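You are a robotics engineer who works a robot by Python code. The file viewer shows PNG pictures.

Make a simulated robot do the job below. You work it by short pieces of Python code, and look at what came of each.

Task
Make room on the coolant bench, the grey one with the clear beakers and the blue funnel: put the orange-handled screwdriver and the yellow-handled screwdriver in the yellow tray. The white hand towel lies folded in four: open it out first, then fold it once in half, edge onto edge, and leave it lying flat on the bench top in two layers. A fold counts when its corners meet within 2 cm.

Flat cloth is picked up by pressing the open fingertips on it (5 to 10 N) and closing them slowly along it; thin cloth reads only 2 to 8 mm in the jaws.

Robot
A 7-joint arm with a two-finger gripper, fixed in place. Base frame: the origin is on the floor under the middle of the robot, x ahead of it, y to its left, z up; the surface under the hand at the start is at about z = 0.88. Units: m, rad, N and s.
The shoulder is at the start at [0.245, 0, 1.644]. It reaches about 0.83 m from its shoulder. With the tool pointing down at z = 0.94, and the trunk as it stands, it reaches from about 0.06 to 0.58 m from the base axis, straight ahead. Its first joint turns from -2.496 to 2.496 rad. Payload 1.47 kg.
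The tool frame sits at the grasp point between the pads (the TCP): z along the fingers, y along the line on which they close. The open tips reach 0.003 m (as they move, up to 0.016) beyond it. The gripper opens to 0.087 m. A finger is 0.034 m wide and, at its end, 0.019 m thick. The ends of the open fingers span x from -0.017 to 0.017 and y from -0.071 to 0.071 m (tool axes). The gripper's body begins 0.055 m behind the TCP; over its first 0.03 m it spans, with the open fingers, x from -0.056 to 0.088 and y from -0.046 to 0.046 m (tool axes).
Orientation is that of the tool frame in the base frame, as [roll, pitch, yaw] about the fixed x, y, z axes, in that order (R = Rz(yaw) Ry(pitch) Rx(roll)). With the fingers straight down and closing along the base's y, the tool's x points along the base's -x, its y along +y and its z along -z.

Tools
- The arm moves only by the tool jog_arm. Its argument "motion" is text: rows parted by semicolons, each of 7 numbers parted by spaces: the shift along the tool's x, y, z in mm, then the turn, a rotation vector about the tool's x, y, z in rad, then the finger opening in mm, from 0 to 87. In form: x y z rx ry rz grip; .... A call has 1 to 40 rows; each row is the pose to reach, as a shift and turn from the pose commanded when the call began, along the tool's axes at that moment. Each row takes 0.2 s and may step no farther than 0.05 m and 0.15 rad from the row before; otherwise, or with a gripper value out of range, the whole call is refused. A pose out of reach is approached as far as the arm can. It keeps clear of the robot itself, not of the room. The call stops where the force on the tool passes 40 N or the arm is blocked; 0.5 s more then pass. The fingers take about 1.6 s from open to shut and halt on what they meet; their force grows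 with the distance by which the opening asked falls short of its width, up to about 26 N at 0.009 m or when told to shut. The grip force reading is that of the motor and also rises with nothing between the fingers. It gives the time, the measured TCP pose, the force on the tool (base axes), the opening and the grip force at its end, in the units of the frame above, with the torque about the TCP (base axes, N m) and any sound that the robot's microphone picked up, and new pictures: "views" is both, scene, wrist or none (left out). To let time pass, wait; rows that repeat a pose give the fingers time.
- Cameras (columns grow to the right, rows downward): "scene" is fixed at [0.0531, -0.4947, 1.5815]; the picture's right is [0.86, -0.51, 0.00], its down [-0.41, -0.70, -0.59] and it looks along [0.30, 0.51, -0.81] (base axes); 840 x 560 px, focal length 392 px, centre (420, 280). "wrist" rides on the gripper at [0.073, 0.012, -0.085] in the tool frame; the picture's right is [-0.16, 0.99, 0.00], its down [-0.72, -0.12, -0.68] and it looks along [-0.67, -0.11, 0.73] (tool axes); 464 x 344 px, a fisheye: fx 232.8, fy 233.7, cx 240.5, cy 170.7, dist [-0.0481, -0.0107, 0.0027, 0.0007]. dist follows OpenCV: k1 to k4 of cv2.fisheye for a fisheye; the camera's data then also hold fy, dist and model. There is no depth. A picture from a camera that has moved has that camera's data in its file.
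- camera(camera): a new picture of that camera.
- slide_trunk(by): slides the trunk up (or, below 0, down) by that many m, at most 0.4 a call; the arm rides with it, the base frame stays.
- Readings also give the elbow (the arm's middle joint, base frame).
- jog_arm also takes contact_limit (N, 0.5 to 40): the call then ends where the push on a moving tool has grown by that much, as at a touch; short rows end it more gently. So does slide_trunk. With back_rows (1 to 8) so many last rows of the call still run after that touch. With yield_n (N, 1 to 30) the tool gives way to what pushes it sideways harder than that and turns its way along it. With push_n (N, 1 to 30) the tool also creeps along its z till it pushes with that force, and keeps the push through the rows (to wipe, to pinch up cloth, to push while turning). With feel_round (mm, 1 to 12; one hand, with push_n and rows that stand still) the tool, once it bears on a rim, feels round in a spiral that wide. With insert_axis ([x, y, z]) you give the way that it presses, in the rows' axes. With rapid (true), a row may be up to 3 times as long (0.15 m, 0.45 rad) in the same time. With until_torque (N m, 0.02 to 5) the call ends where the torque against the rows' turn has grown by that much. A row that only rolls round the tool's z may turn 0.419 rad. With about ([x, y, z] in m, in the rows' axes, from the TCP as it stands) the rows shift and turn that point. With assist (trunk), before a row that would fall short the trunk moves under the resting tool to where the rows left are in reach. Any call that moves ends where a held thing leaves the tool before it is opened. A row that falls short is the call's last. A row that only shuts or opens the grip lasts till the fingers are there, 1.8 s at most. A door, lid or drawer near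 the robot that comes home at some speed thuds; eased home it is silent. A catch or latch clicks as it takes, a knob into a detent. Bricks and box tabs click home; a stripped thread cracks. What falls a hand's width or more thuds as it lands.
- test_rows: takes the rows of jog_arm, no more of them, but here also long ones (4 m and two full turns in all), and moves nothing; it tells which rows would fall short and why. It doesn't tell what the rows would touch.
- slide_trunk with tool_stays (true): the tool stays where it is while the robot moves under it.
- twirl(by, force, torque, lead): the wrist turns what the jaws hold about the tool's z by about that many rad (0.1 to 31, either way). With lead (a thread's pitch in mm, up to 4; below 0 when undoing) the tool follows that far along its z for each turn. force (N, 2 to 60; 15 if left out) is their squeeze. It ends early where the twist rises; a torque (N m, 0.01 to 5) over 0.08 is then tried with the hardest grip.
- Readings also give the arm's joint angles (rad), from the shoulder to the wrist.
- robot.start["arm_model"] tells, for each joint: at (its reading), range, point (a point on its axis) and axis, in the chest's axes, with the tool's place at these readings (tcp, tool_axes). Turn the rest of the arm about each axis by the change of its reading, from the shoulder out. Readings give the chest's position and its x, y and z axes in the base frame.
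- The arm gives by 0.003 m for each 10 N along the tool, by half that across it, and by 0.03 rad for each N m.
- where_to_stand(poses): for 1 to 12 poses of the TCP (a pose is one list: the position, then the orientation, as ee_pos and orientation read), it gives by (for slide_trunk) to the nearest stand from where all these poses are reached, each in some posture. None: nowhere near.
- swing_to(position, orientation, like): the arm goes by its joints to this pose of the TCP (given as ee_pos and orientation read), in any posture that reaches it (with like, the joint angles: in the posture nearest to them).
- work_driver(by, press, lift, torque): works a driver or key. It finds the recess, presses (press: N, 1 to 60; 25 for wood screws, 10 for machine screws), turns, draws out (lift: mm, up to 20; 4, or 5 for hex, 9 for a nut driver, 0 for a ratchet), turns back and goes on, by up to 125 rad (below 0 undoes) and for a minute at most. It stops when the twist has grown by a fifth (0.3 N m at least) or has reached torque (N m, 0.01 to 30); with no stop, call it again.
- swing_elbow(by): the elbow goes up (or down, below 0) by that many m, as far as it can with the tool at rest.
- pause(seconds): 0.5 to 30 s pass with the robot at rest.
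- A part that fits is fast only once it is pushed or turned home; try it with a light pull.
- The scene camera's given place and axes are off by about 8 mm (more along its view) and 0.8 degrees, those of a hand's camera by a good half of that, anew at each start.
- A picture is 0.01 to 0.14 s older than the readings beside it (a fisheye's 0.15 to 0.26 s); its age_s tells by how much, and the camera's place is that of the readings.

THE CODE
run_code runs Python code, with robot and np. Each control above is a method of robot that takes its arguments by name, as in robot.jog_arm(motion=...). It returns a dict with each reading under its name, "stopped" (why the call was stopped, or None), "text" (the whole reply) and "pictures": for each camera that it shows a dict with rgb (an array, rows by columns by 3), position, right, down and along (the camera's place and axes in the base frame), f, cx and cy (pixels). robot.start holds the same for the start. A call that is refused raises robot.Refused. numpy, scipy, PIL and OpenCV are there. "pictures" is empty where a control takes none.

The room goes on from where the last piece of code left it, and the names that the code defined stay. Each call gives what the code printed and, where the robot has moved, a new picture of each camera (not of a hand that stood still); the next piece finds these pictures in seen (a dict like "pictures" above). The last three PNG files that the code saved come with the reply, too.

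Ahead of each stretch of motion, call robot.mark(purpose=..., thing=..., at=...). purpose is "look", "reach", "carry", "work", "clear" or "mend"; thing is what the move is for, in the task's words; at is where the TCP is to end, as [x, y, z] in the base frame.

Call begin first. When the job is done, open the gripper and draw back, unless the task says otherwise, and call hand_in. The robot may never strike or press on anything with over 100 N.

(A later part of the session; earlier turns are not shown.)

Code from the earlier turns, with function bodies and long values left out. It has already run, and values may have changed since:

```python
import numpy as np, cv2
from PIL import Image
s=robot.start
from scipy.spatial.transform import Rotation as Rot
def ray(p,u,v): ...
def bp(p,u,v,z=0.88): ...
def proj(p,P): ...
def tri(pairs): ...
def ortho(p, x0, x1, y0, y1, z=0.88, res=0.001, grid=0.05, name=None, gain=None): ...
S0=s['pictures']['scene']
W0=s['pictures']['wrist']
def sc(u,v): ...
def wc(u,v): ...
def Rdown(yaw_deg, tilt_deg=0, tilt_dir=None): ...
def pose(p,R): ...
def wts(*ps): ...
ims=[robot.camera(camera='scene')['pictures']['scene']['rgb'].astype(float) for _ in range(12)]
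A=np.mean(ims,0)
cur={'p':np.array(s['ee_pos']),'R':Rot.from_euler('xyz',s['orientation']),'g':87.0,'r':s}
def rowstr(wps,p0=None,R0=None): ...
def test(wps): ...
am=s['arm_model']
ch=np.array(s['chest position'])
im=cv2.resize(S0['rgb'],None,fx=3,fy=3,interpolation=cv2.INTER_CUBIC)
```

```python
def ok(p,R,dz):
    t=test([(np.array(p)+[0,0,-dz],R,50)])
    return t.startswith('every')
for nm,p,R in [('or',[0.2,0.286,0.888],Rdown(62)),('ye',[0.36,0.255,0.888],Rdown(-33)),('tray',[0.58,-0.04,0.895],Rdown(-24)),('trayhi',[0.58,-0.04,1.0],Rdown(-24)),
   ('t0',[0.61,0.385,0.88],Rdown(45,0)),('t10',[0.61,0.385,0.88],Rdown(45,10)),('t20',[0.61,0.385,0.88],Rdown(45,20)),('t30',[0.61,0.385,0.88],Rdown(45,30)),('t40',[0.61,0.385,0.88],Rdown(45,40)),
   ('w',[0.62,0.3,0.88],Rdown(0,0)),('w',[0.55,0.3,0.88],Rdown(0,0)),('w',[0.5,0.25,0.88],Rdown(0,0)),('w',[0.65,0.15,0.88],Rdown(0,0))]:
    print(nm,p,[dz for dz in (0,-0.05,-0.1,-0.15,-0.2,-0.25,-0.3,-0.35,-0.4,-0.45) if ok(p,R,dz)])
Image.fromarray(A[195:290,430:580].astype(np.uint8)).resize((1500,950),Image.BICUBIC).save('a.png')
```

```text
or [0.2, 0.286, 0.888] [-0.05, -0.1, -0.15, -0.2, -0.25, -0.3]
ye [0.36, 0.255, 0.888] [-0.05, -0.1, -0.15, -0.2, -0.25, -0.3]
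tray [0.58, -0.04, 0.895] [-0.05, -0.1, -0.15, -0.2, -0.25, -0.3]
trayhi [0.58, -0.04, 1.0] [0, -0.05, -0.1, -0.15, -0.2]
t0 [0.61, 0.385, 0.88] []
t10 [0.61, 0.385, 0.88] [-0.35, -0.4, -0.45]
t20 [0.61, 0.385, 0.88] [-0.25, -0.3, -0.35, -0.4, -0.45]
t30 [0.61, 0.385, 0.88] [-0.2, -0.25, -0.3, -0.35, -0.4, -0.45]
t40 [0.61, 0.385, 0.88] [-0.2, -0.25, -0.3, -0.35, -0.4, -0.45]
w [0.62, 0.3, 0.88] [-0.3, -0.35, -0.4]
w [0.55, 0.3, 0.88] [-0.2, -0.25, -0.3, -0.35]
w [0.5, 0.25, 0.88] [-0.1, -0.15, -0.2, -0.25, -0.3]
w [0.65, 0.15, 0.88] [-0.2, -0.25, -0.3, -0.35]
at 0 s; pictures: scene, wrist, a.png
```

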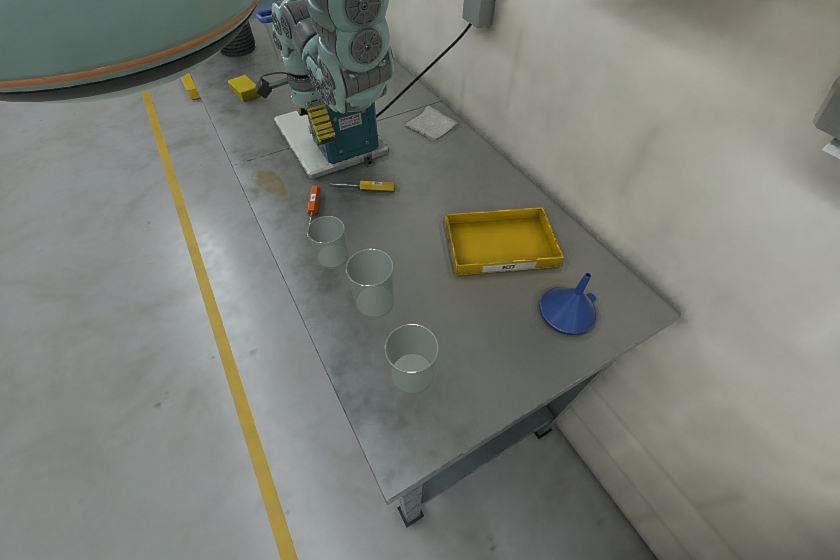

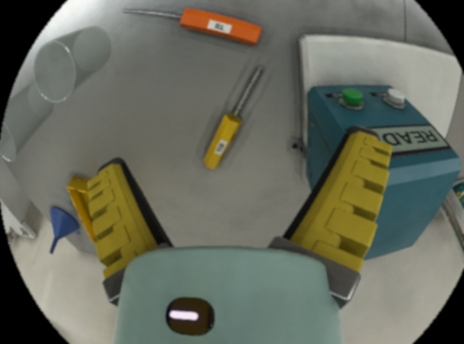

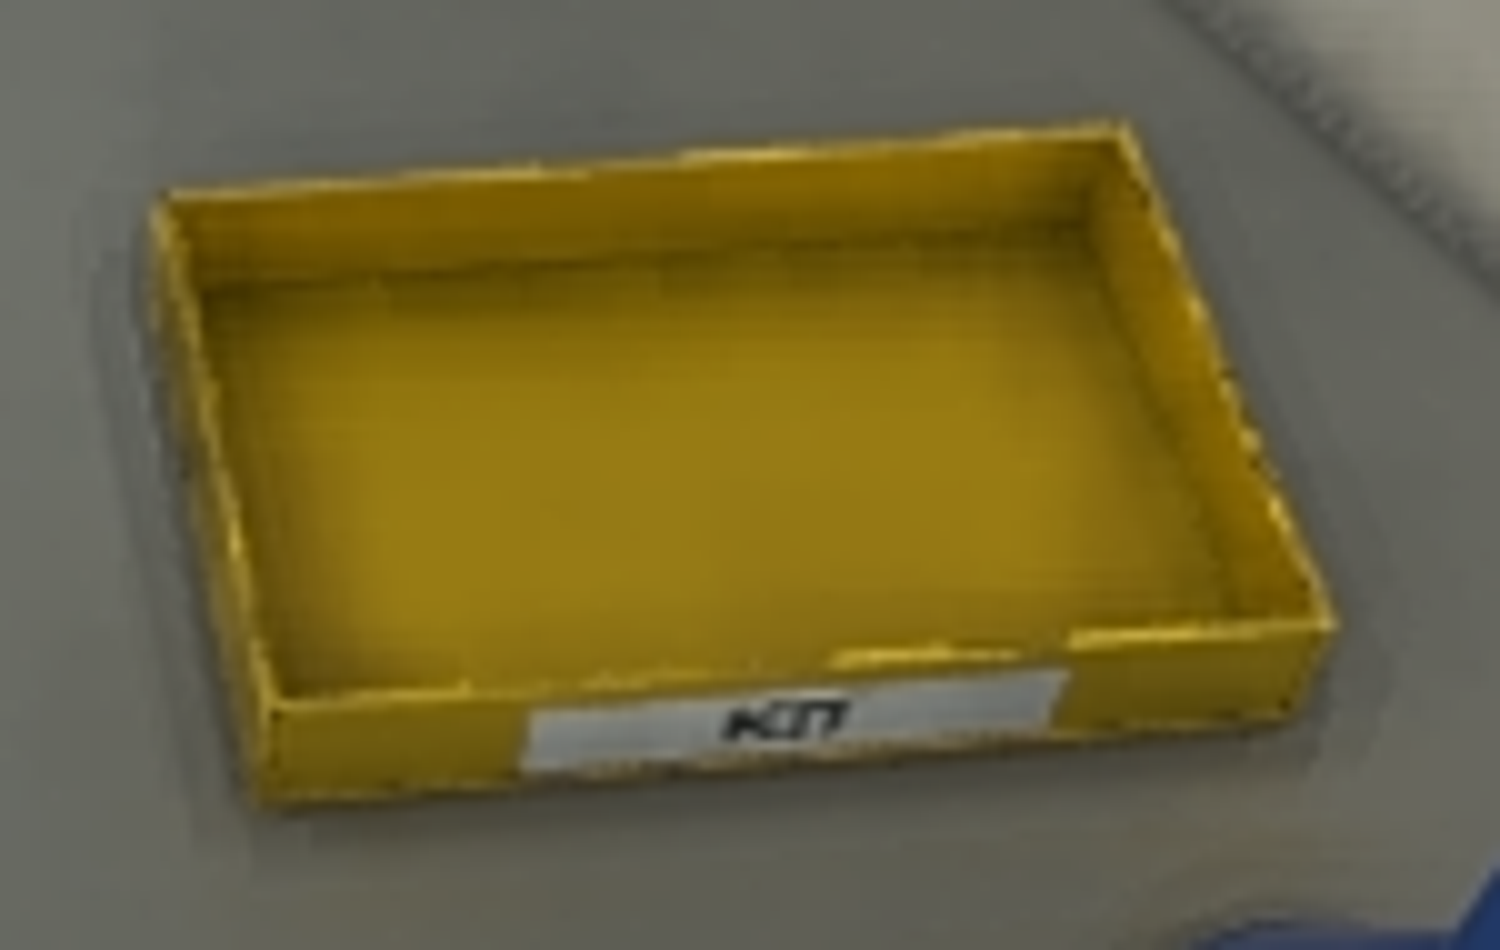

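```python
from scipy.spatial.transform import Slerp
def tc(u,v): return (430+(u+.5)/10-.5,195+(v+.5)/10-.5)
b=bp(S0,*tc(1295,722),0.884)
for z in (0.91,0.92,0.93): print(b,bp(S0,*tc(1332,622),z))
log=[]
def upd(r,cmd=None):
    cur['r']=r
    if cmd is not None and not r['stopped'] and np.linalg.norm(np.array(r['ee_pos'])-cmd[0])<0.004:
        cur['p'],cur['R']=np.array(cmd[0],float),cmd[1]
    else:
        cur['p']=np.array(r['ee_pos']); cur['R']=Rot.from_euler('xyz',r['orientation'])
    log.append(r); 
    print({k:r.get(k) for k in ('stopped','time','ee_pos','orientation','wrist_force','opening','gripper_force','elbow','joint angles','chest position')})
    ex=[l for l in r['text'].split('\n') if l.split(':')[0] not in ('time','ee_pos','orientation','wrist_force','opening','gripper_force','elbow','joint angles','chest position','chest axes','trunk travel left (down, up)')]
    print(ex)
    return r
def path(keys,step=0.035,rstep=0.13,smooth=True,ease=True):
    # keys: list of (p,R,g); corners are rounded, rows evenly spaced
    ks=[(cur['p'],cur['R'],cur['g'])]+[(np.array(p,float),R,g) for p,R,g in keys]
    L=[0]
    for a,b in zip(ks[:-1],ks[1:]):
        L.append(L[-1]+max(np.linalg.norm(b[0]-a[0])/step,(a[1].inv()*b[1]).magnitude()/rstep,1e-3))
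    L=np.array(L); n=int(np.ceil(L[-1]))
    t=np.linspace(0,L[-1],n+1)
    if ease and n>=3: t=np.r_[0,np.linspace(0.5*t[1],L[-1]-0.5*t[1],n),L[-1]]
    P=np.array([k[0] for k in ks]); G=np.array([k[2] for k in ks],float)
    ps=np.stack([np.interp(t,L,P[:,i]) for i in range(3)],1)
    if smooth and len(ps)>3: ps[1:-1]=0.25*ps[:-2]+0.5*ps[1:-1]+0.25*ps[2:]
    Rs=Slerp(L,Rot.concatenate([k[1] for k in ks]))(np.clip(t,0,L[-1]))
    gs=np.interp(t,L,G)
    return [(ps[i],Rs[i],gs[i]) for i in range(1,len(t))]
def run(wps,**kw):
    r=robot.jog_arm(motion=rowstr(wps),**kw); cur['g']=wps[-1][2]
    return upd(r,None if ('push_n' in kw or 'yield_n' in kw) else wps[-1])
def go(keys,step=0.035,rstep=0.13,smooth=True,ease=True,**kw): return run(path(keys,step,rstep,smooth,ease),**kw)
def trunk(by,**kw):
    r=robot.slide_trunk(by=by,**kw); return upd(r)
robot.mark(purpose='reach',thing='orange-handled screwdriver',at=[0.2,0.285,0.897])
go([([0.200,0.285,1.07],Rdown(62),52)])
trunk(-0.1)
W1=robot.camera(camera='wrist')['pictures']['wrist']
ortho(W1,0.1,0.45,0.15,0.45,z=0.9,res=0.0004,name='a.png')
```

```text
[ 0.59863507 -0.18476353  0.884     ] [ 0.60456993 -0.1792779   0.91      ]
[ 0.59863507 -0.18476353  0.884     ] [ 0.59635742 -0.18397518  0.92      ]
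[ 0.59863507 -0.18476353  0.884     ] [ 0.58814491 -0.18867245  0.93      ]
{'stopped': None, 'time': 2.5, 'ee_pos': [0.2003, 0.2859, 1.0698], 'orientation': [-3.138, 0.004, -2.058], 'wrist_force': [0.6, -0.1, 0.3], 'opening': 0.0543, 'gripper_force': 3.6, 'elbow': [0.2645, 0.1365, 1.2673], 'joint angles': [-1.857, 0.026, 0.202, 0.475, 0.431, -0.649, 0.908], 'chest position': [-0.001, 0.0004, 1.5581]}
['ft_torque: [-0.04, -0.02, -0.01]', "joints allow a turn about the tool's z of: [2.793, -4.189]"]
{'stopped': None, 'time': 4.9, 'ee_pos': [0.1992, 0.2845, 0.9713], 'orientation': [-3.139, 0.005, -2.059], 'wrist_force': [0.3, -0.6, 0.1], 'opening': 0.0543, 'gripper_force': 3.7, 'elbow': [0.2658, 0.1367, 1.1694], 'joint angles': [-1.857, 0.026, 0.204, 0.475, 0.436, -0.651, 0.913], 'chest position': [-0.0001, -0.0009, 1.4583]}
['ft_torque: [0.0, -0.01, 0.0]']
at 5 s; pictures: scene, wrist, a.png
```

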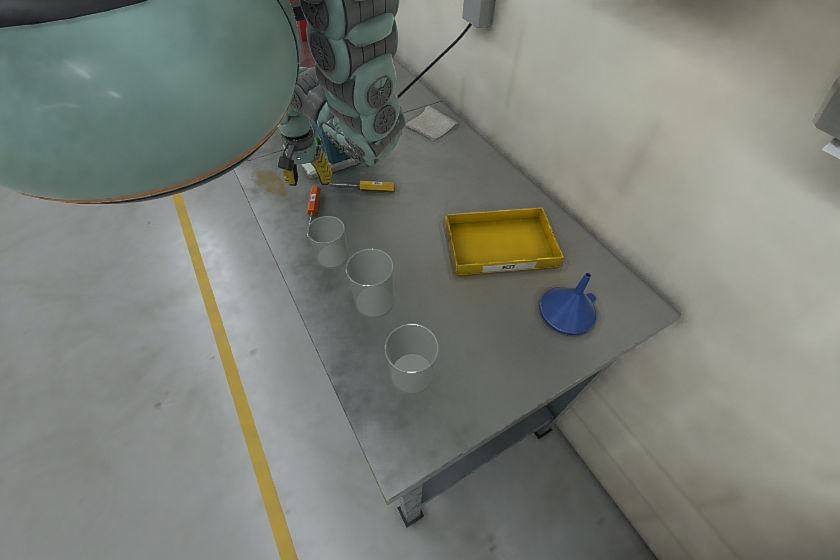

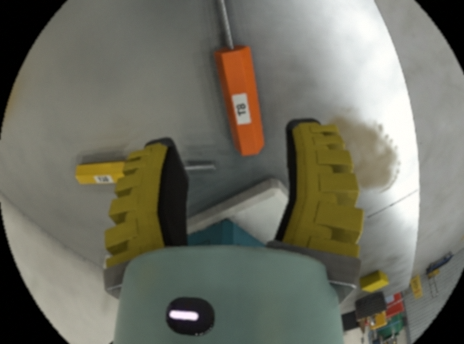

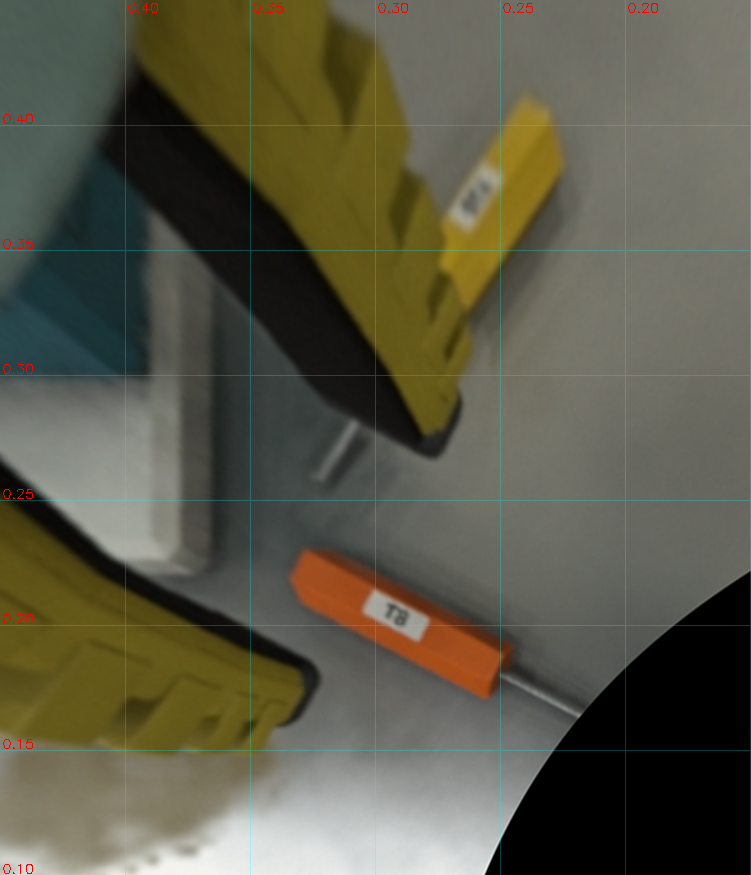

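```python
Image.fromarray(W1['rgb'][0:220,60:340]).resize((1400,1100),Image.BICUBIC).save('a.png')
def blobc(p,u,v,r=12,thr=None):
    im=p['rgb'].astype(float); sub=im[int(v)-r:int(v)+r+1,int(u)-r:int(u)+r+1]
    return sub
print(tri([(W0,*wc(659,79)),(W1,240.5,108.3)]))
print(tri([(W0,*wc(659,79)),(W1,240.5,108.3),(S0,*sc(465,687))]))
print(tri([(W0,*wc(783,203)),(W1,214.5,167)]))
print(tri([(W0,*wc(662,441)),(W1,103.5,178.8)]))
```

```text
(array([0.20039791, 0.28667262, 0.91044248]), [array([-0.1,  0.3]), array([ 0.5, -0.2])])
(array([0.20052364, 0.28682671, 0.90754142]), [array([0.3, 0.1]), array([ 0.5, -1.8]), array([ 0.2, -0.4])])
(array([0.25831173, 0.32342041, 0.90064119]), [array([ 0.1, -0.2]), array([-0.3,  0.1])])
(array([0.35636343, 0.25732167, 0.91099853]), [array([ 0.4, -0.6]), array([-0.8,  0.1])])
at 5 s; pictures: a.png
```

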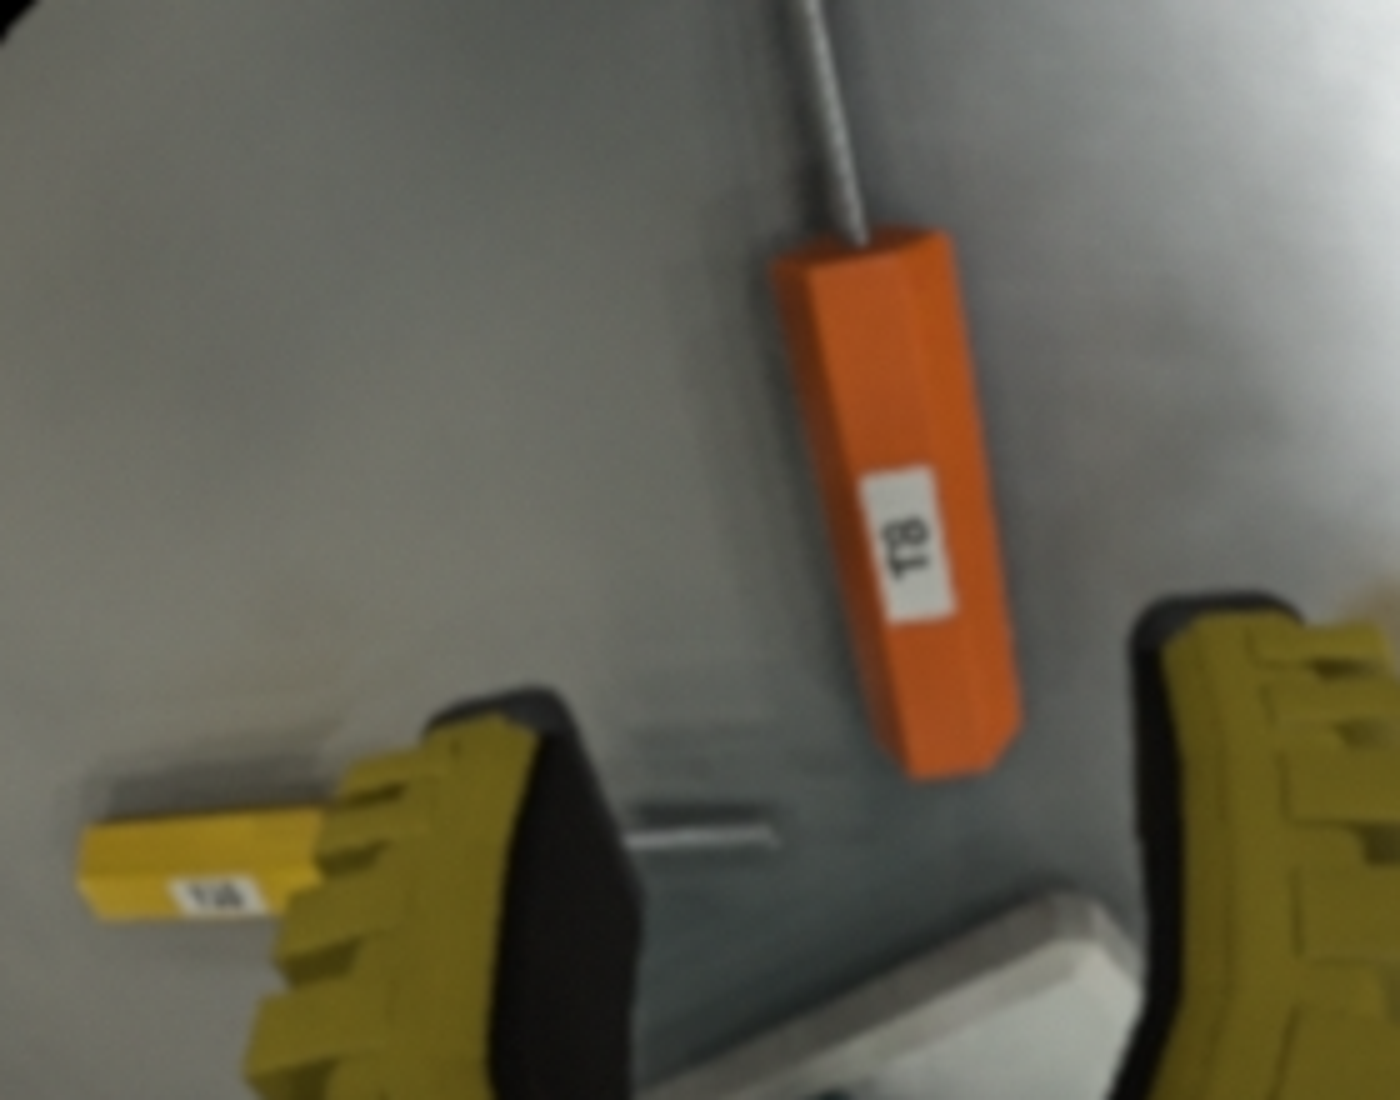

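```python
wp=path([([0.1995,0.2845,0.903],Rdown(62),46)],step=0.025)
wp+= [(wp[-1][0],wp[-1][1],8)]
r=run(wp,views='wrist')
```

```text
{'stopped': None, 'time': 7.8, 'ee_pos': [0.1992, 0.287, 0.905], 'orientation': [3.141, -0.004, -2.058], 'wrist_force': [0.1, -1.2, 5.0], 'opening': 0.0143, 'gripper_force': 18.7, 'elbow': [0.2547, 0.1387, 1.1458], 'joint angles': [-1.962, 0.04, 0.187, 0.37, 0.375, -0.536, 0.845], 'chest position': [-0.0, -0.0009, 1.4584]}
['ft_torque: [-0.09, -0.02, 0.02]', "joints allow a turn about the tool's z of: [2.618, -4.014]"]
at 8 s; pictures: scene, wrist
```

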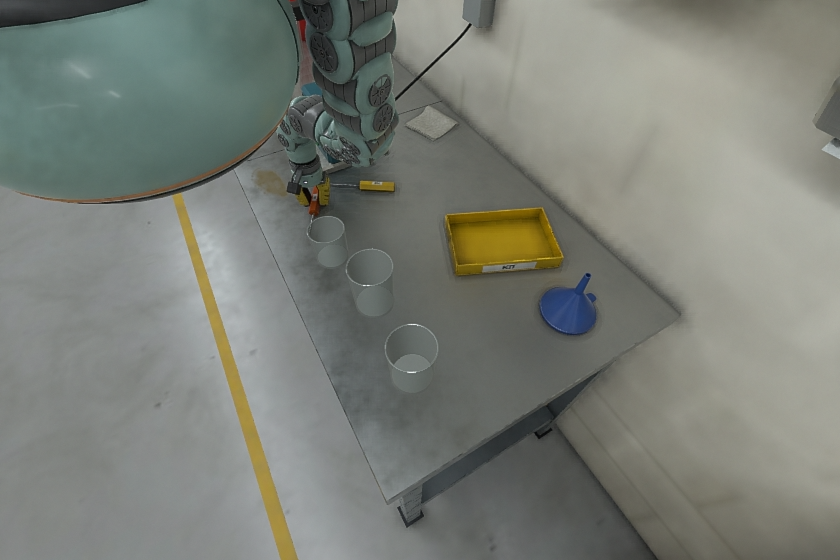

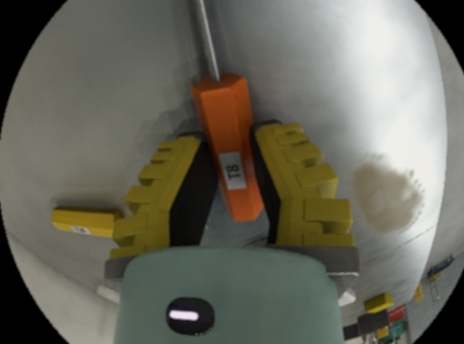

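```python
C=np.array([bp(S0,*tc(*a),0.922) for a in [(160,198),(1124,126),(1332,622),(272,708)]]); print(C)
tcen=C.mean(0); e=(C[1]-C[0]+C[2]-C[3]); ta=np.degrees(np.arctan2(e[1],e[0])); print(tcen,ta,np.linalg.norm(e)/2,np.linalg.norm(C[0]-C[3]))
tu=np.array([np.cos(np.radians(ta)),np.sin(np.radians(ta)),0]); tv=np.array([-tu[1],tu[0],0])
Po=tcen+0.038*tu-0.025*tv; print(Po)
robot.mark(purpose='carry',thing='orange-handled screwdriver',at=[float(Po[0]),float(Po[1]),0.909])
keys=[([0.205,0.288,0.985],Rdown(62),8),([0.33,0.25,1.0],Rdown(35),8),([0.45,0.17,1.0],Rdown(10),8),([0.53,0.05,0.99],Rdown(-12),8),([Po[0],Po[1],0.965],Rdown(ta),8)]
wp=path(keys); print(test(wp))
r=run(wp,views='both')
W2=r['pictures']['wrist']
ortho(W2,0.35,0.75,-0.25,0.15,z=0.922,res=0.0005,name='a.png')
```

```text
[[ 0.44536259  0.05313355  0.922     ]
 [ 0.65798502 -0.04368272  0.922     ]
 [ 0.59471492 -0.18491463  0.922     ]
 [ 0.38325744 -0.08807951  0.922     ]]
[ 0.52032999 -0.06588583  0.922     ] -24.543284089412577 0.23310117258145135 0.1542665796006078
[ 0.54451209 -0.10441148  0.922     ]
every row is in reach
{'stopped': 'stopped in row 3: the held thing left the tool; the commanded pose is now the measured one', 'time': 8.8, 'ee_pos': [0.2015, 0.2861, 0.9319], 'orientation': [3.139, 0.0, -2.06], 'wrist_force': [-0.1, 1.0, 0.4], 'opening': 0.0104, 'gripper_force': 5.6, 'elbow': [0.2624, 0.1317, 1.1556], 'joint angles': [-1.897, 0.028, 0.185, 0.421, 0.38, -0.585, 0.857], 'chest position': [-0.0, -0.0008, 1.4583]}
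['ft_torque: [0.0, 0.0, 0.02]', "joints allow a turn about the tool's z of: [2.793, -4.189]", 'stopped in row 3: the held thing left the tool; the commanded pose is now the measured one']
at 9 s; pictures: scene, wrist, a.png
```

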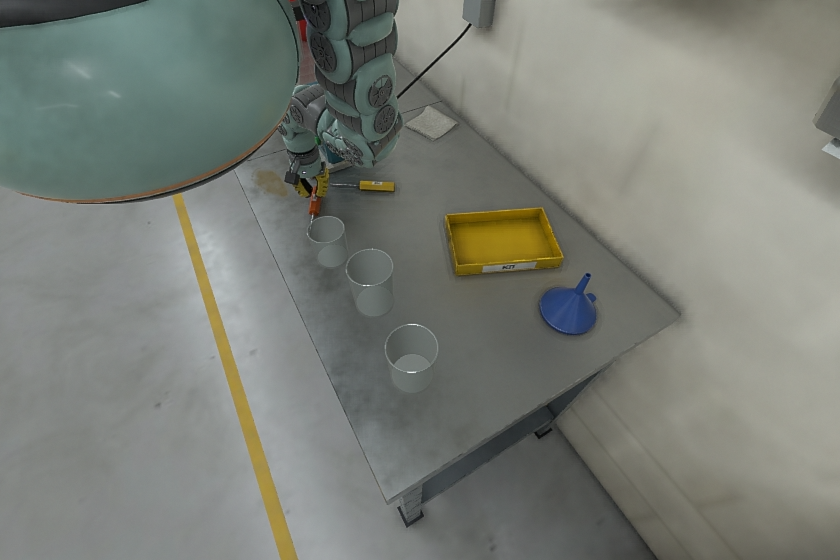

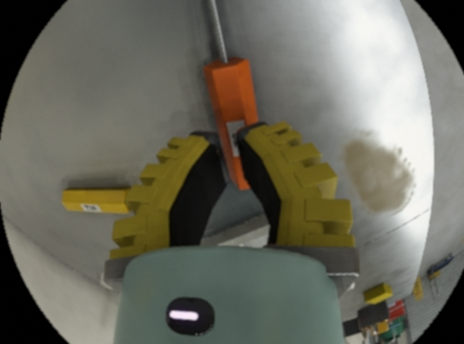

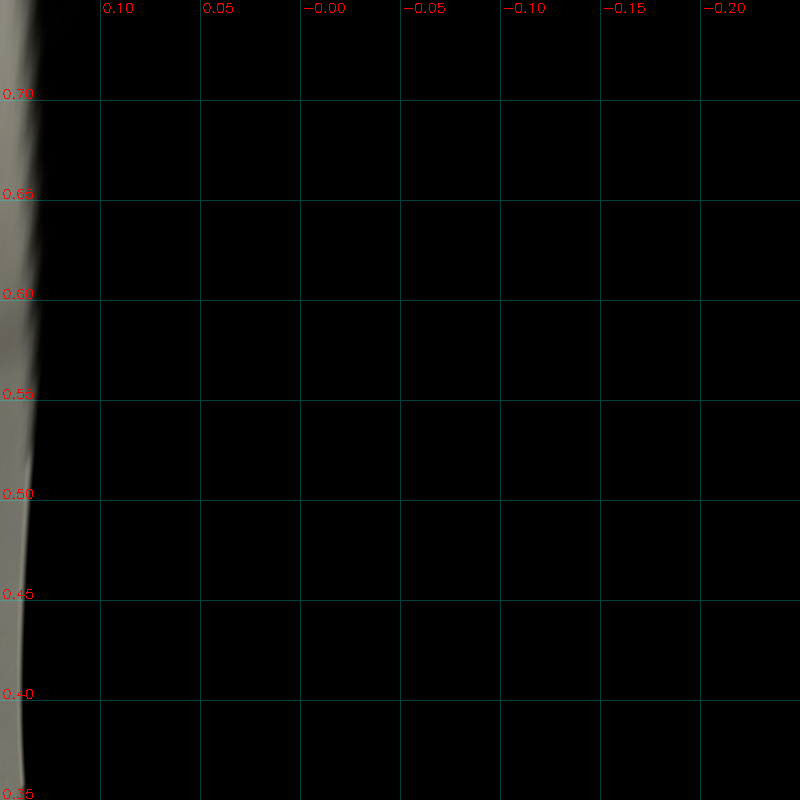

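```python
Wg=log[2]['pictures']['wrist']
a=np.hstack([cv2.resize(p['rgb'][40:240,170:310],None,fx=5,fy=5,interpolation=cv2.INTER_CUBIC) for p in (Wg,W2)])
Image.fromarray(a).save('a.png')
print(tri([(W0,*wc(662,441)),(W1,103.5,178.8),(W2,91,208.5),(Wg,79.5,229.5)]))
for z in (0.895,0.9,0.905):
    print(z,bp(W1,60+860/5,240/5,z),bp(W2,225,62,z),bp(Wg,218,80,z),bp(W0,*wc(543,50),z))
```

```text
(array([0.35724989, 0.25809704, 0.90940503]), [array([ 1.2, -0.8]), array([-0. , -0.2]), array([-1.1, -1.2]), array([-0.7,  1.3])])
0.895 [0.1809719  0.25071667 0.895     ] [0.18517823 0.24928384 0.895     ] [0.18437449 0.24937378 0.895     ] [0.17881951 0.24508167 0.895     ]
0.9 [0.18015606 0.24993685 0.9       ] [0.18407528 0.24835237 0.9       ] [0.18286323 0.24822495 0.9       ] [0.17875357 0.24635965 0.9       ]
0.905 [0.17934023 0.24915702 0.905     ] [0.18297232 0.2474209  0.905     ] [0.18135196 0.24707611 0.905     ] [0.17868764 0.24763762 0.905     ]
at 9 s; pictures: a.png
```

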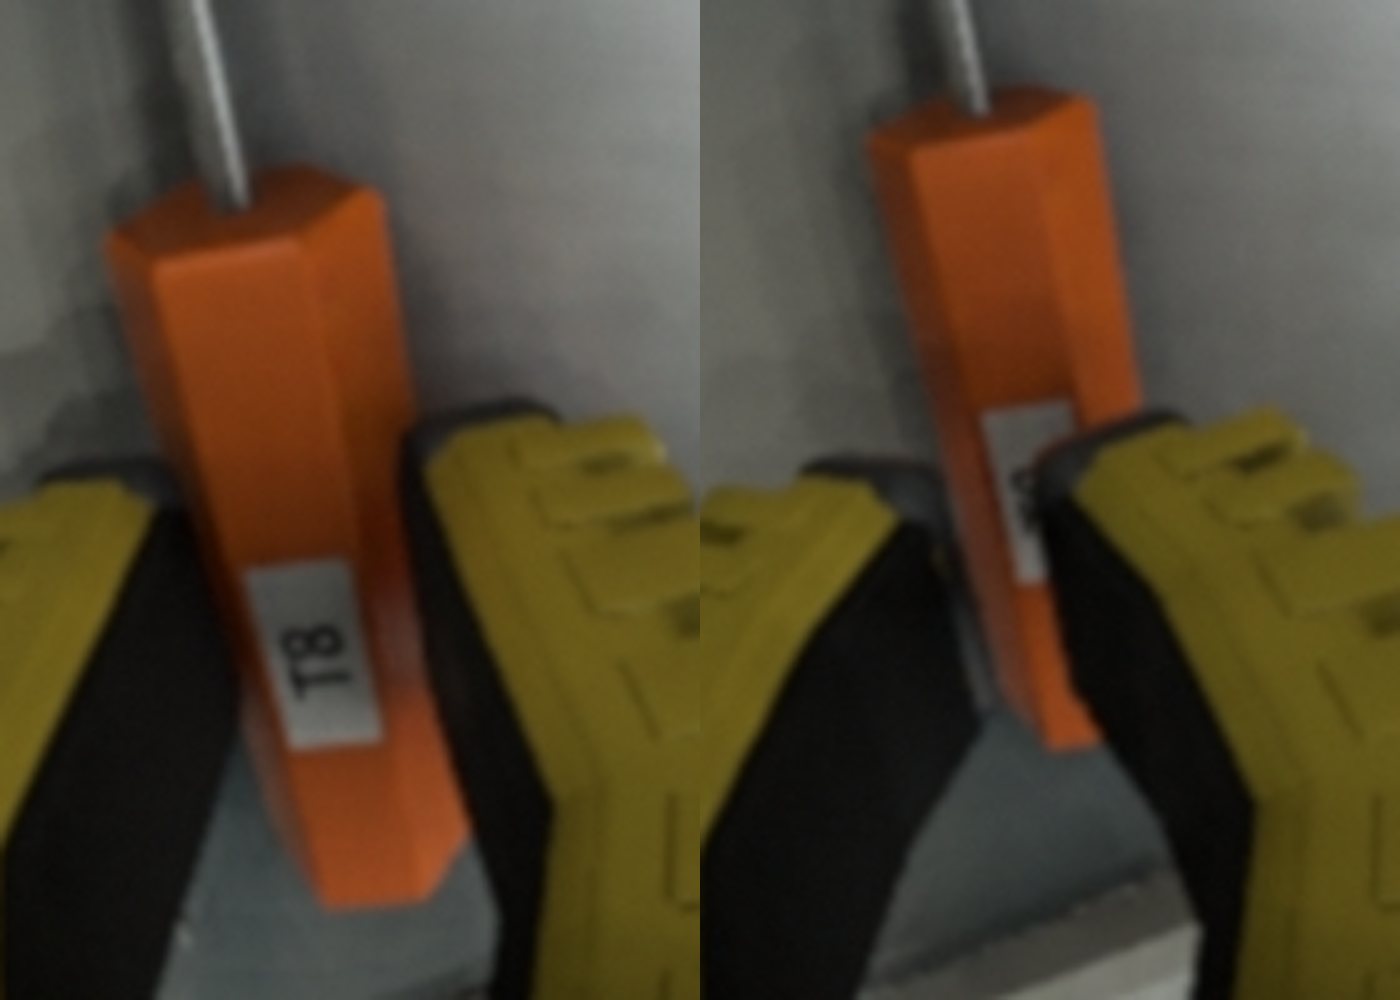

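```python
robot.mark(purpose='mend',thing='orange-handled screwdriver',at=[0.2015,0.283,0.895])
R=Rdown(62)
wp=[(cur['p'],cur['R'],40)]+[([0.2015,0.283,z],R,40) for z in (0.92,0.91,0.903,0.899,0.895,0.891,0.887)]
r=run(wp,contact_limit=3,views='wrist')
```

```text
{'stopped': "stopped in row 8: the force on the tool changed by as much as was asked; the commanded pose now lies on the row's line, as far along as the tool got", 'time': 12.0, 'ee_pos': [0.2014, 0.2824, 0.8963], 'orientation': [3.141, -0.002, -2.06], 'wrist_force': [0.0, 0.3, -0.1], 'opening': 0.0421, 'gripper_force': 4.3, 'elbow': [0.2536, 0.133, 1.1428], 'joint angles': [-1.946, 0.037, 0.169, 0.363, 0.34, -0.522, 0.824], 'chest position': [-0.0001, -0.0009, 1.4583]}
['ft_torque: [0.0, 0.01, 0.03]', "joints allow a turn about the tool's z of: [2.618, -4.014]", "stopped in row 8: the force on the tool changed by as much as was asked; the commanded pose now lies on the row's line, as far along as the tool got"]
at 12 s; pictures: scene, wrist
```

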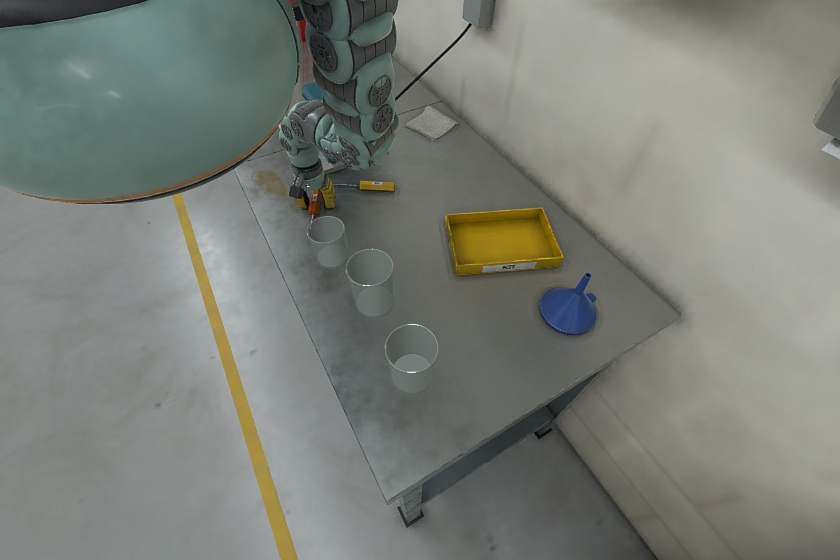

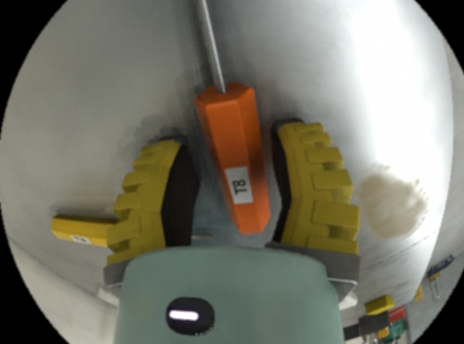

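```python
r=run([([0.2010,0.2828,0.8968],R,30),([0.2010,0.2828,0.8968],R,6)],views='wrist')
```

```text
{'stopped': None, 'time': 13.2, 'ee_pos': [0.2017, 0.2818, 0.8986], 'orientation': [3.139, -0.001, -2.057], 'wrist_force': [0.0, -1.2, 5.6], 'opening': 0.019, 'gripper_force': 29.6, 'elbow': [0.2558, 0.1331, 1.1425], 'joint angles': [-1.943, 0.035, 0.169, 0.368, 0.342, -0.527, 0.826], 'chest position': [-0.0, -0.0009, 1.4584]}
['ft_torque: [-0.01, 0.01, 0.06]', "joints allow a turn about the tool's z of: [2.618, -4.014]"]
at 13 s; pictures: scene, wrist
```

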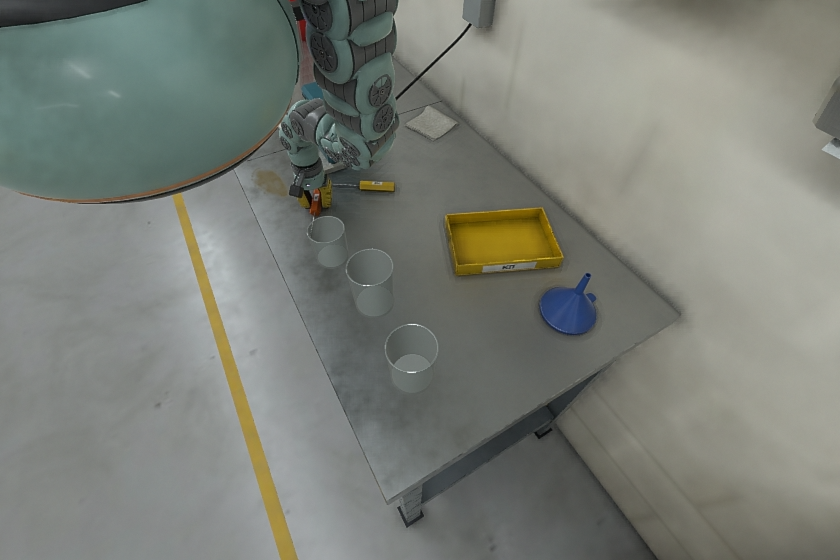

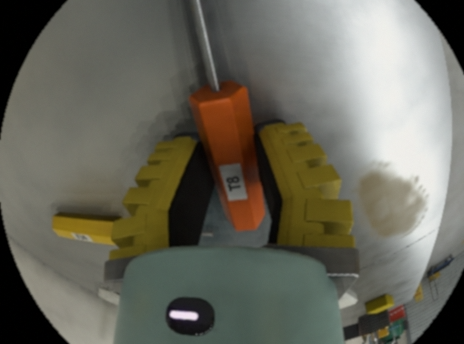

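```python
Po=tcen+0.036*tu-0.025*tv
robot.mark(purpose='carry',thing='orange-handled screwdriver',at=[float(Po[0]),float(Po[1]),0.902])
keys=[([0.205,0.286,0.98],Rdown(62),6),([0.33,0.25,0.995],Rdown(35),6),([0.45,0.17,0.995],Rdown(10),6),([0.53,0.05,0.985],Rdown(-12),6),([Po[0],Po[1],0.96],Rdown(ta),6)]
wp=path(keys); print(test(wp))
r=run(wp,views='both')
W3=r['pictures']['wrist']
ortho(W3,0.35,0.75,-0.25,0.15,z=0.918,res=0.0005,name='a.png')
```

```text
every row is in reach
{'stopped': None, 'time': 17.7, 'ee_pos': [0.543, -0.1034, 0.9571], 'orientation': [-3.141, 0.006, 2.714], 'wrist_force': [-0.3, 0.1, -0.6], 'opening': 0.0148, 'gripper_force': 28.9, 'elbow': [0.3836, -0.1215, 1.2047], 'joint angles': [-0.271, 0.024, 0.52, 0.346, 1.035, -0.515, 0.538], 'chest position': [-0.0001, -0.0009, 1.4579]}
['ft_torque: [0.05, 0.03, 0.02]', "joints allow a turn about the tool's z of: [3.142, -3.491]"]
at 18 s; pictures: scene, wrist, a.png
```

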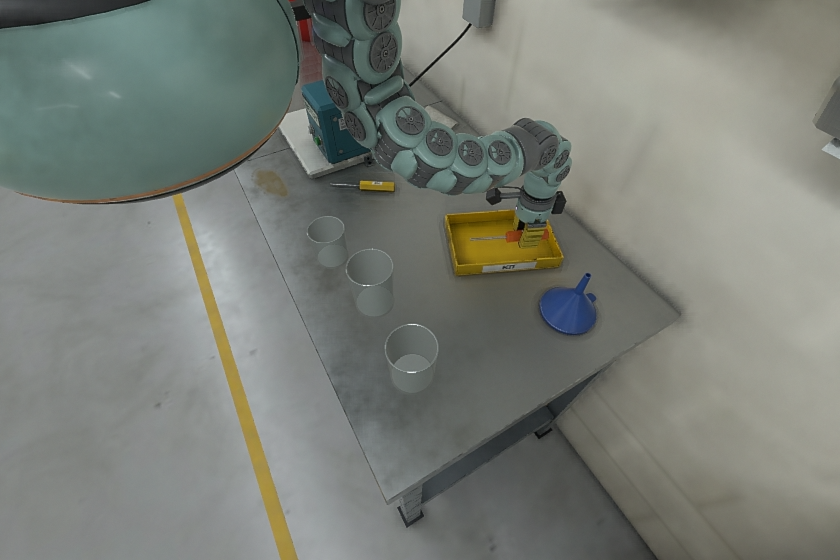

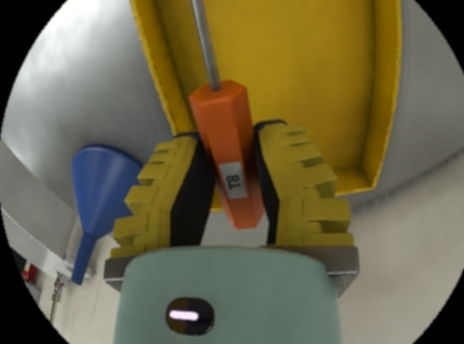

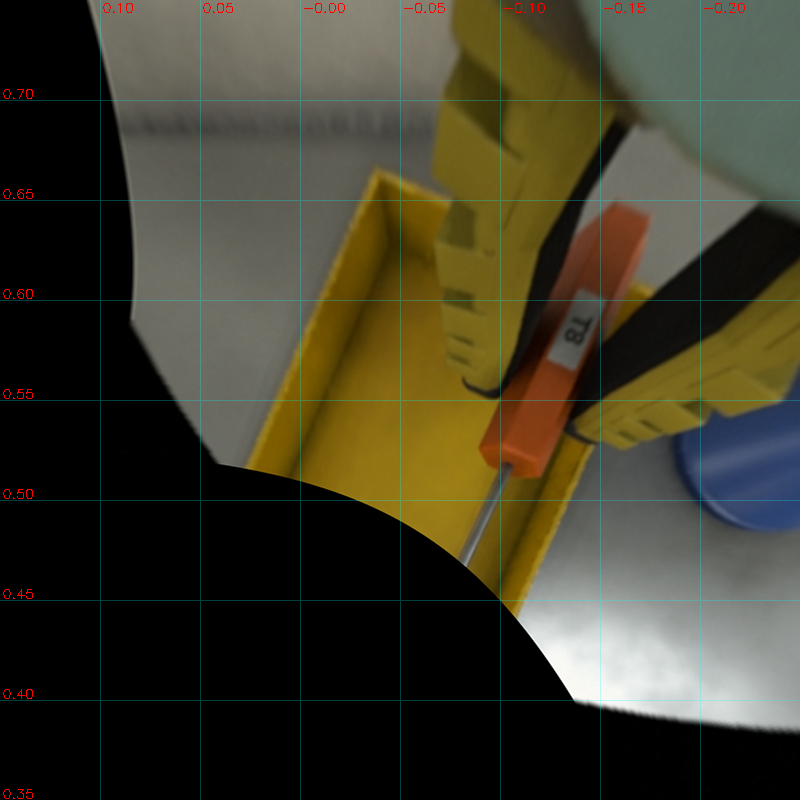

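```python
tcen2=tcen+0.007*tv+0.003*tu
Po=tcen2+0.036*tu-0.024*tv
Rt=Rdown(ta)
wp=[([Po[0],Po[1],z],Rt,6) for z in (0.945,0.925,0.915)]
r=run(wp)
wp=[([Po[0],Po[1],z],Rt,6) for z in (0.910,0.906,0.903,0.900,0.897,0.894)]
r=run(wp,contact_limit=2.5,views='wrist')
```

```text
{'stopped': None, 'time': 18.9, 'ee_pos': [0.5492, -0.0957, 0.9161], 'orientation': [-3.141, 0.001, 2.715], 'wrist_force': [0.5, 0.5, 0.2], 'opening': 0.0148, 'gripper_force': 29.0, 'elbow': [0.3982, -0.099, 1.1862], 'joint angles': [-0.401, 0.042, 0.456, 0.272, 0.922, -0.466, 0.45], 'chest position': [-0.0001, -0.0009, 1.4579]}
['ft_torque: [0.06, 0.02, 0.0]', "joints allow a turn about the tool's z of: [2.618, -3.316]"]
{'stopped': "stopped in row 5: the force on the tool changed by as much as was asked; the commanded pose now lies on the row's line, as far along as the tool got", 'time': 20.4, 'ee_pos': [0.5487, -0.0976, 0.9037], 'orientation': [-3.141, -0.001, 2.715], 'wrist_force': [0.0, -0.2, 0.0], 'opening': 0.0151, 'gripper_force': 29.4, 'elbow': [0.3996, -0.0928, 1.1801], 'joint angles': [-0.428, 0.051, 0.438, 0.246, 0.895, -0.449, 0.405], 'chest position': [-0.0001, -0.0009, 1.4578]}
['ft_torque: [0.04, 0.01, 0.0]', "joints allow a turn about the tool's z of: [2.618, -3.316]", "stopped in row 5: the force on the tool changed by as much as was asked; the commanded pose now lies on the row's line, as far along as the tool got"]
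at 20 s; pictures: scene, wrist
```

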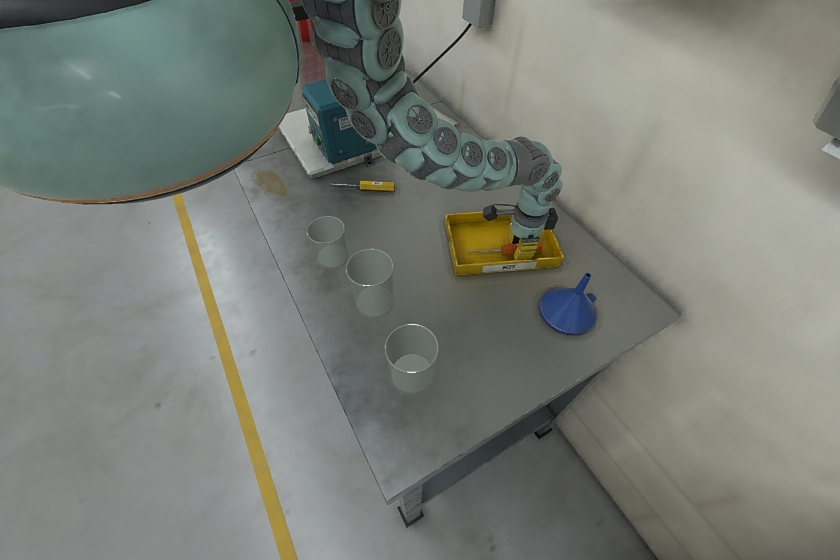

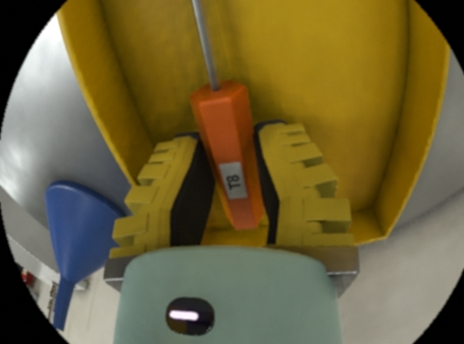

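```python
robot.mark(purpose='clear',thing='orange-handled screwdriver',at=[float(cur['p'][0]),float(cur['p'][1]),0.96])
p=cur['p'].copy()
r=run([(p,cur['R'],32)]+[(p+[0,0,dz],Rt,32) for dz in (0.012,0.035,0.058)])
robot.mark(purpose='reach',thing='yellow-handled screwdriver',at=[0.355,0.2605,0.897])
keys=[([0.52,0.04,0.985],Rdown(-27),38),([0.44,0.18,0.98],Rdown(-31),42),([0.355,0.2605,0.945],Rdown(-33.5),42)]
r=go(keys,views='both')
W4=r['pictures']['wrist']
ortho(W4,0.22,0.47,0.15,0.40,z=0.902,res=0.0003,name='a.png')
Image.fromarray(W4['rgb']).resize((1392,1032),Image.BICUBIC).save('b.png')
```

```text
{'stopped': None, 'time': 22.1, 'ee_pos': [0.5495, -0.097, 0.9592], 'orientation': [3.141, 0.002, 2.712], 'wrist_force': [-0.2, 0.0, -0.2], 'opening': 0.0339, 'gripper_force': 4.4, 'elbow': [0.3889, -0.1149, 1.2035], 'joint angles': [-0.272, 0.035, 0.503, 0.347, 0.995, -0.525, 0.546], 'chest position': [-0.0001, -0.0009, 1.4578]}
['ft_torque: [0.03, -0.01, -0.01]', "joints allow a turn about the tool's z of: [3.142, -3.491]"]
{'stopped': None, 'time': 25.5, 'ee_pos': [0.3564, 0.2629, 0.9432], 'orientation': [3.138, 0.003, 2.558], 'wrist_force': [-0.4, 0.7, 0.4], 'opening': 0.0434, 'gripper_force': 4.1, 'elbow': [0.3391, 0.0993, 1.1631], 'joint angles': [-1.395, 0.017, 0.258, 0.436, 0.522, -0.592, 2.065], 'chest position': [-0.0003, -0.0007, 1.4579]}
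['ft_torque: [-0.01, 0.0, -0.06]', "joints allow a turn about the tool's z of: [1.745, -5.236]"]
at 25 s; pictures: scene, wrist, a.png, b.png
```

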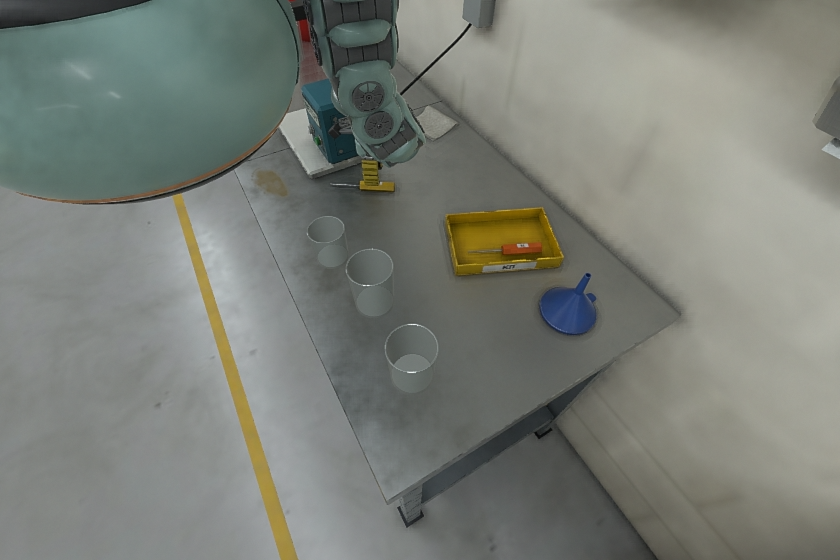

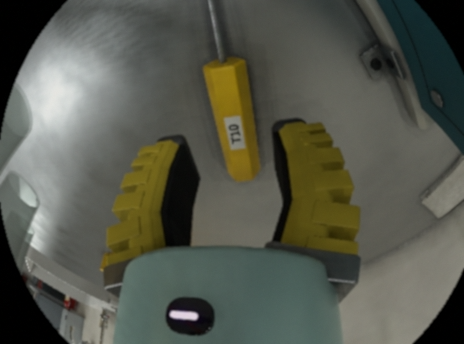

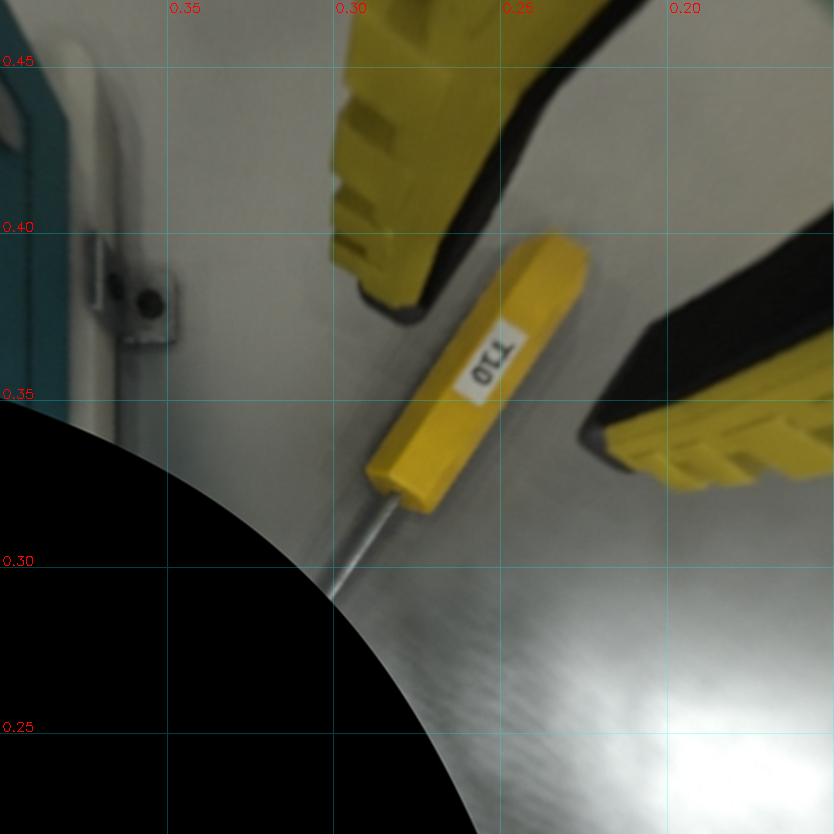

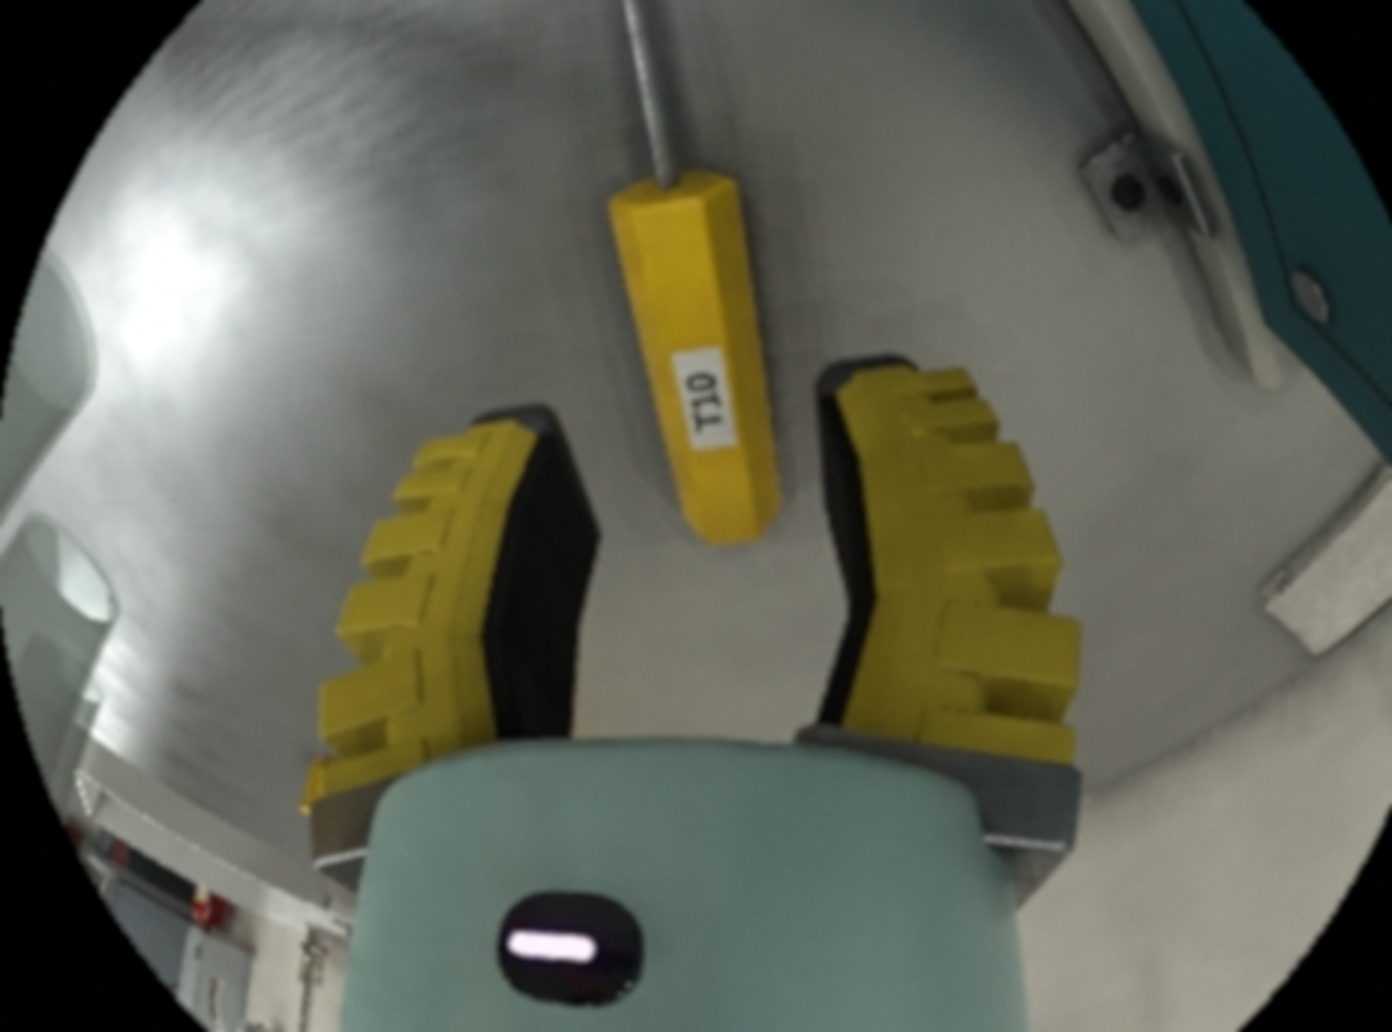

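```python
def avgpic(cam,n=6):
    ps=[robot.camera(camera=cam)['pictures'][cam] for _ in range(n)]
    p=dict(ps[-1]); p['rgb']=np.mean([q['rgb'].astype(float) for q in ps[1:]],0).round().astype(np.uint8); return p
W4=avgpic('wrist')
Image.fromarray(W4['rgb'][140:240,390:464]).resize((888,1200),Image.BICUBIC).save('b.png')
print(W4['position'],bp(W4,*wc(703,398),0.902))
R=Rdown(-34.5); G=np.array([0.3545,0.2585,0.8975])
wp=[(G+[0,0,dz],R,g) for dz,g in ((0.035,42),(0.017,42),(0.005,40),(0,36),(0,6))]
r=run(wp,views='wrist')
```

```text
[0.3017 0.312  1.0273] [0.36070692 0.25311281 0.902     ]
{'stopped': None, 'time': 27.6, 'ee_pos': [0.3564, 0.2589, 0.8993], 'orientation': [3.141, 0.002, 2.54], 'wrist_force': [-0.2, -0.7, 5.3], 'opening': 0.0205, 'gripper_force': 29.0, 'elbow': [0.3332, 0.1022, 1.1485], 'joint angles': [-1.473, 0.026, 0.232, 0.365, 0.461, -0.517, 2.026], 'chest position': [-0.0002, -0.0007, 1.458]}
['ft_torque: [-0.04, 0.03, -0.03]', "joints allow a turn about the tool's z of: [1.571, -5.236]"]
at 28 s; pictures: scene, wrist, b.png
```

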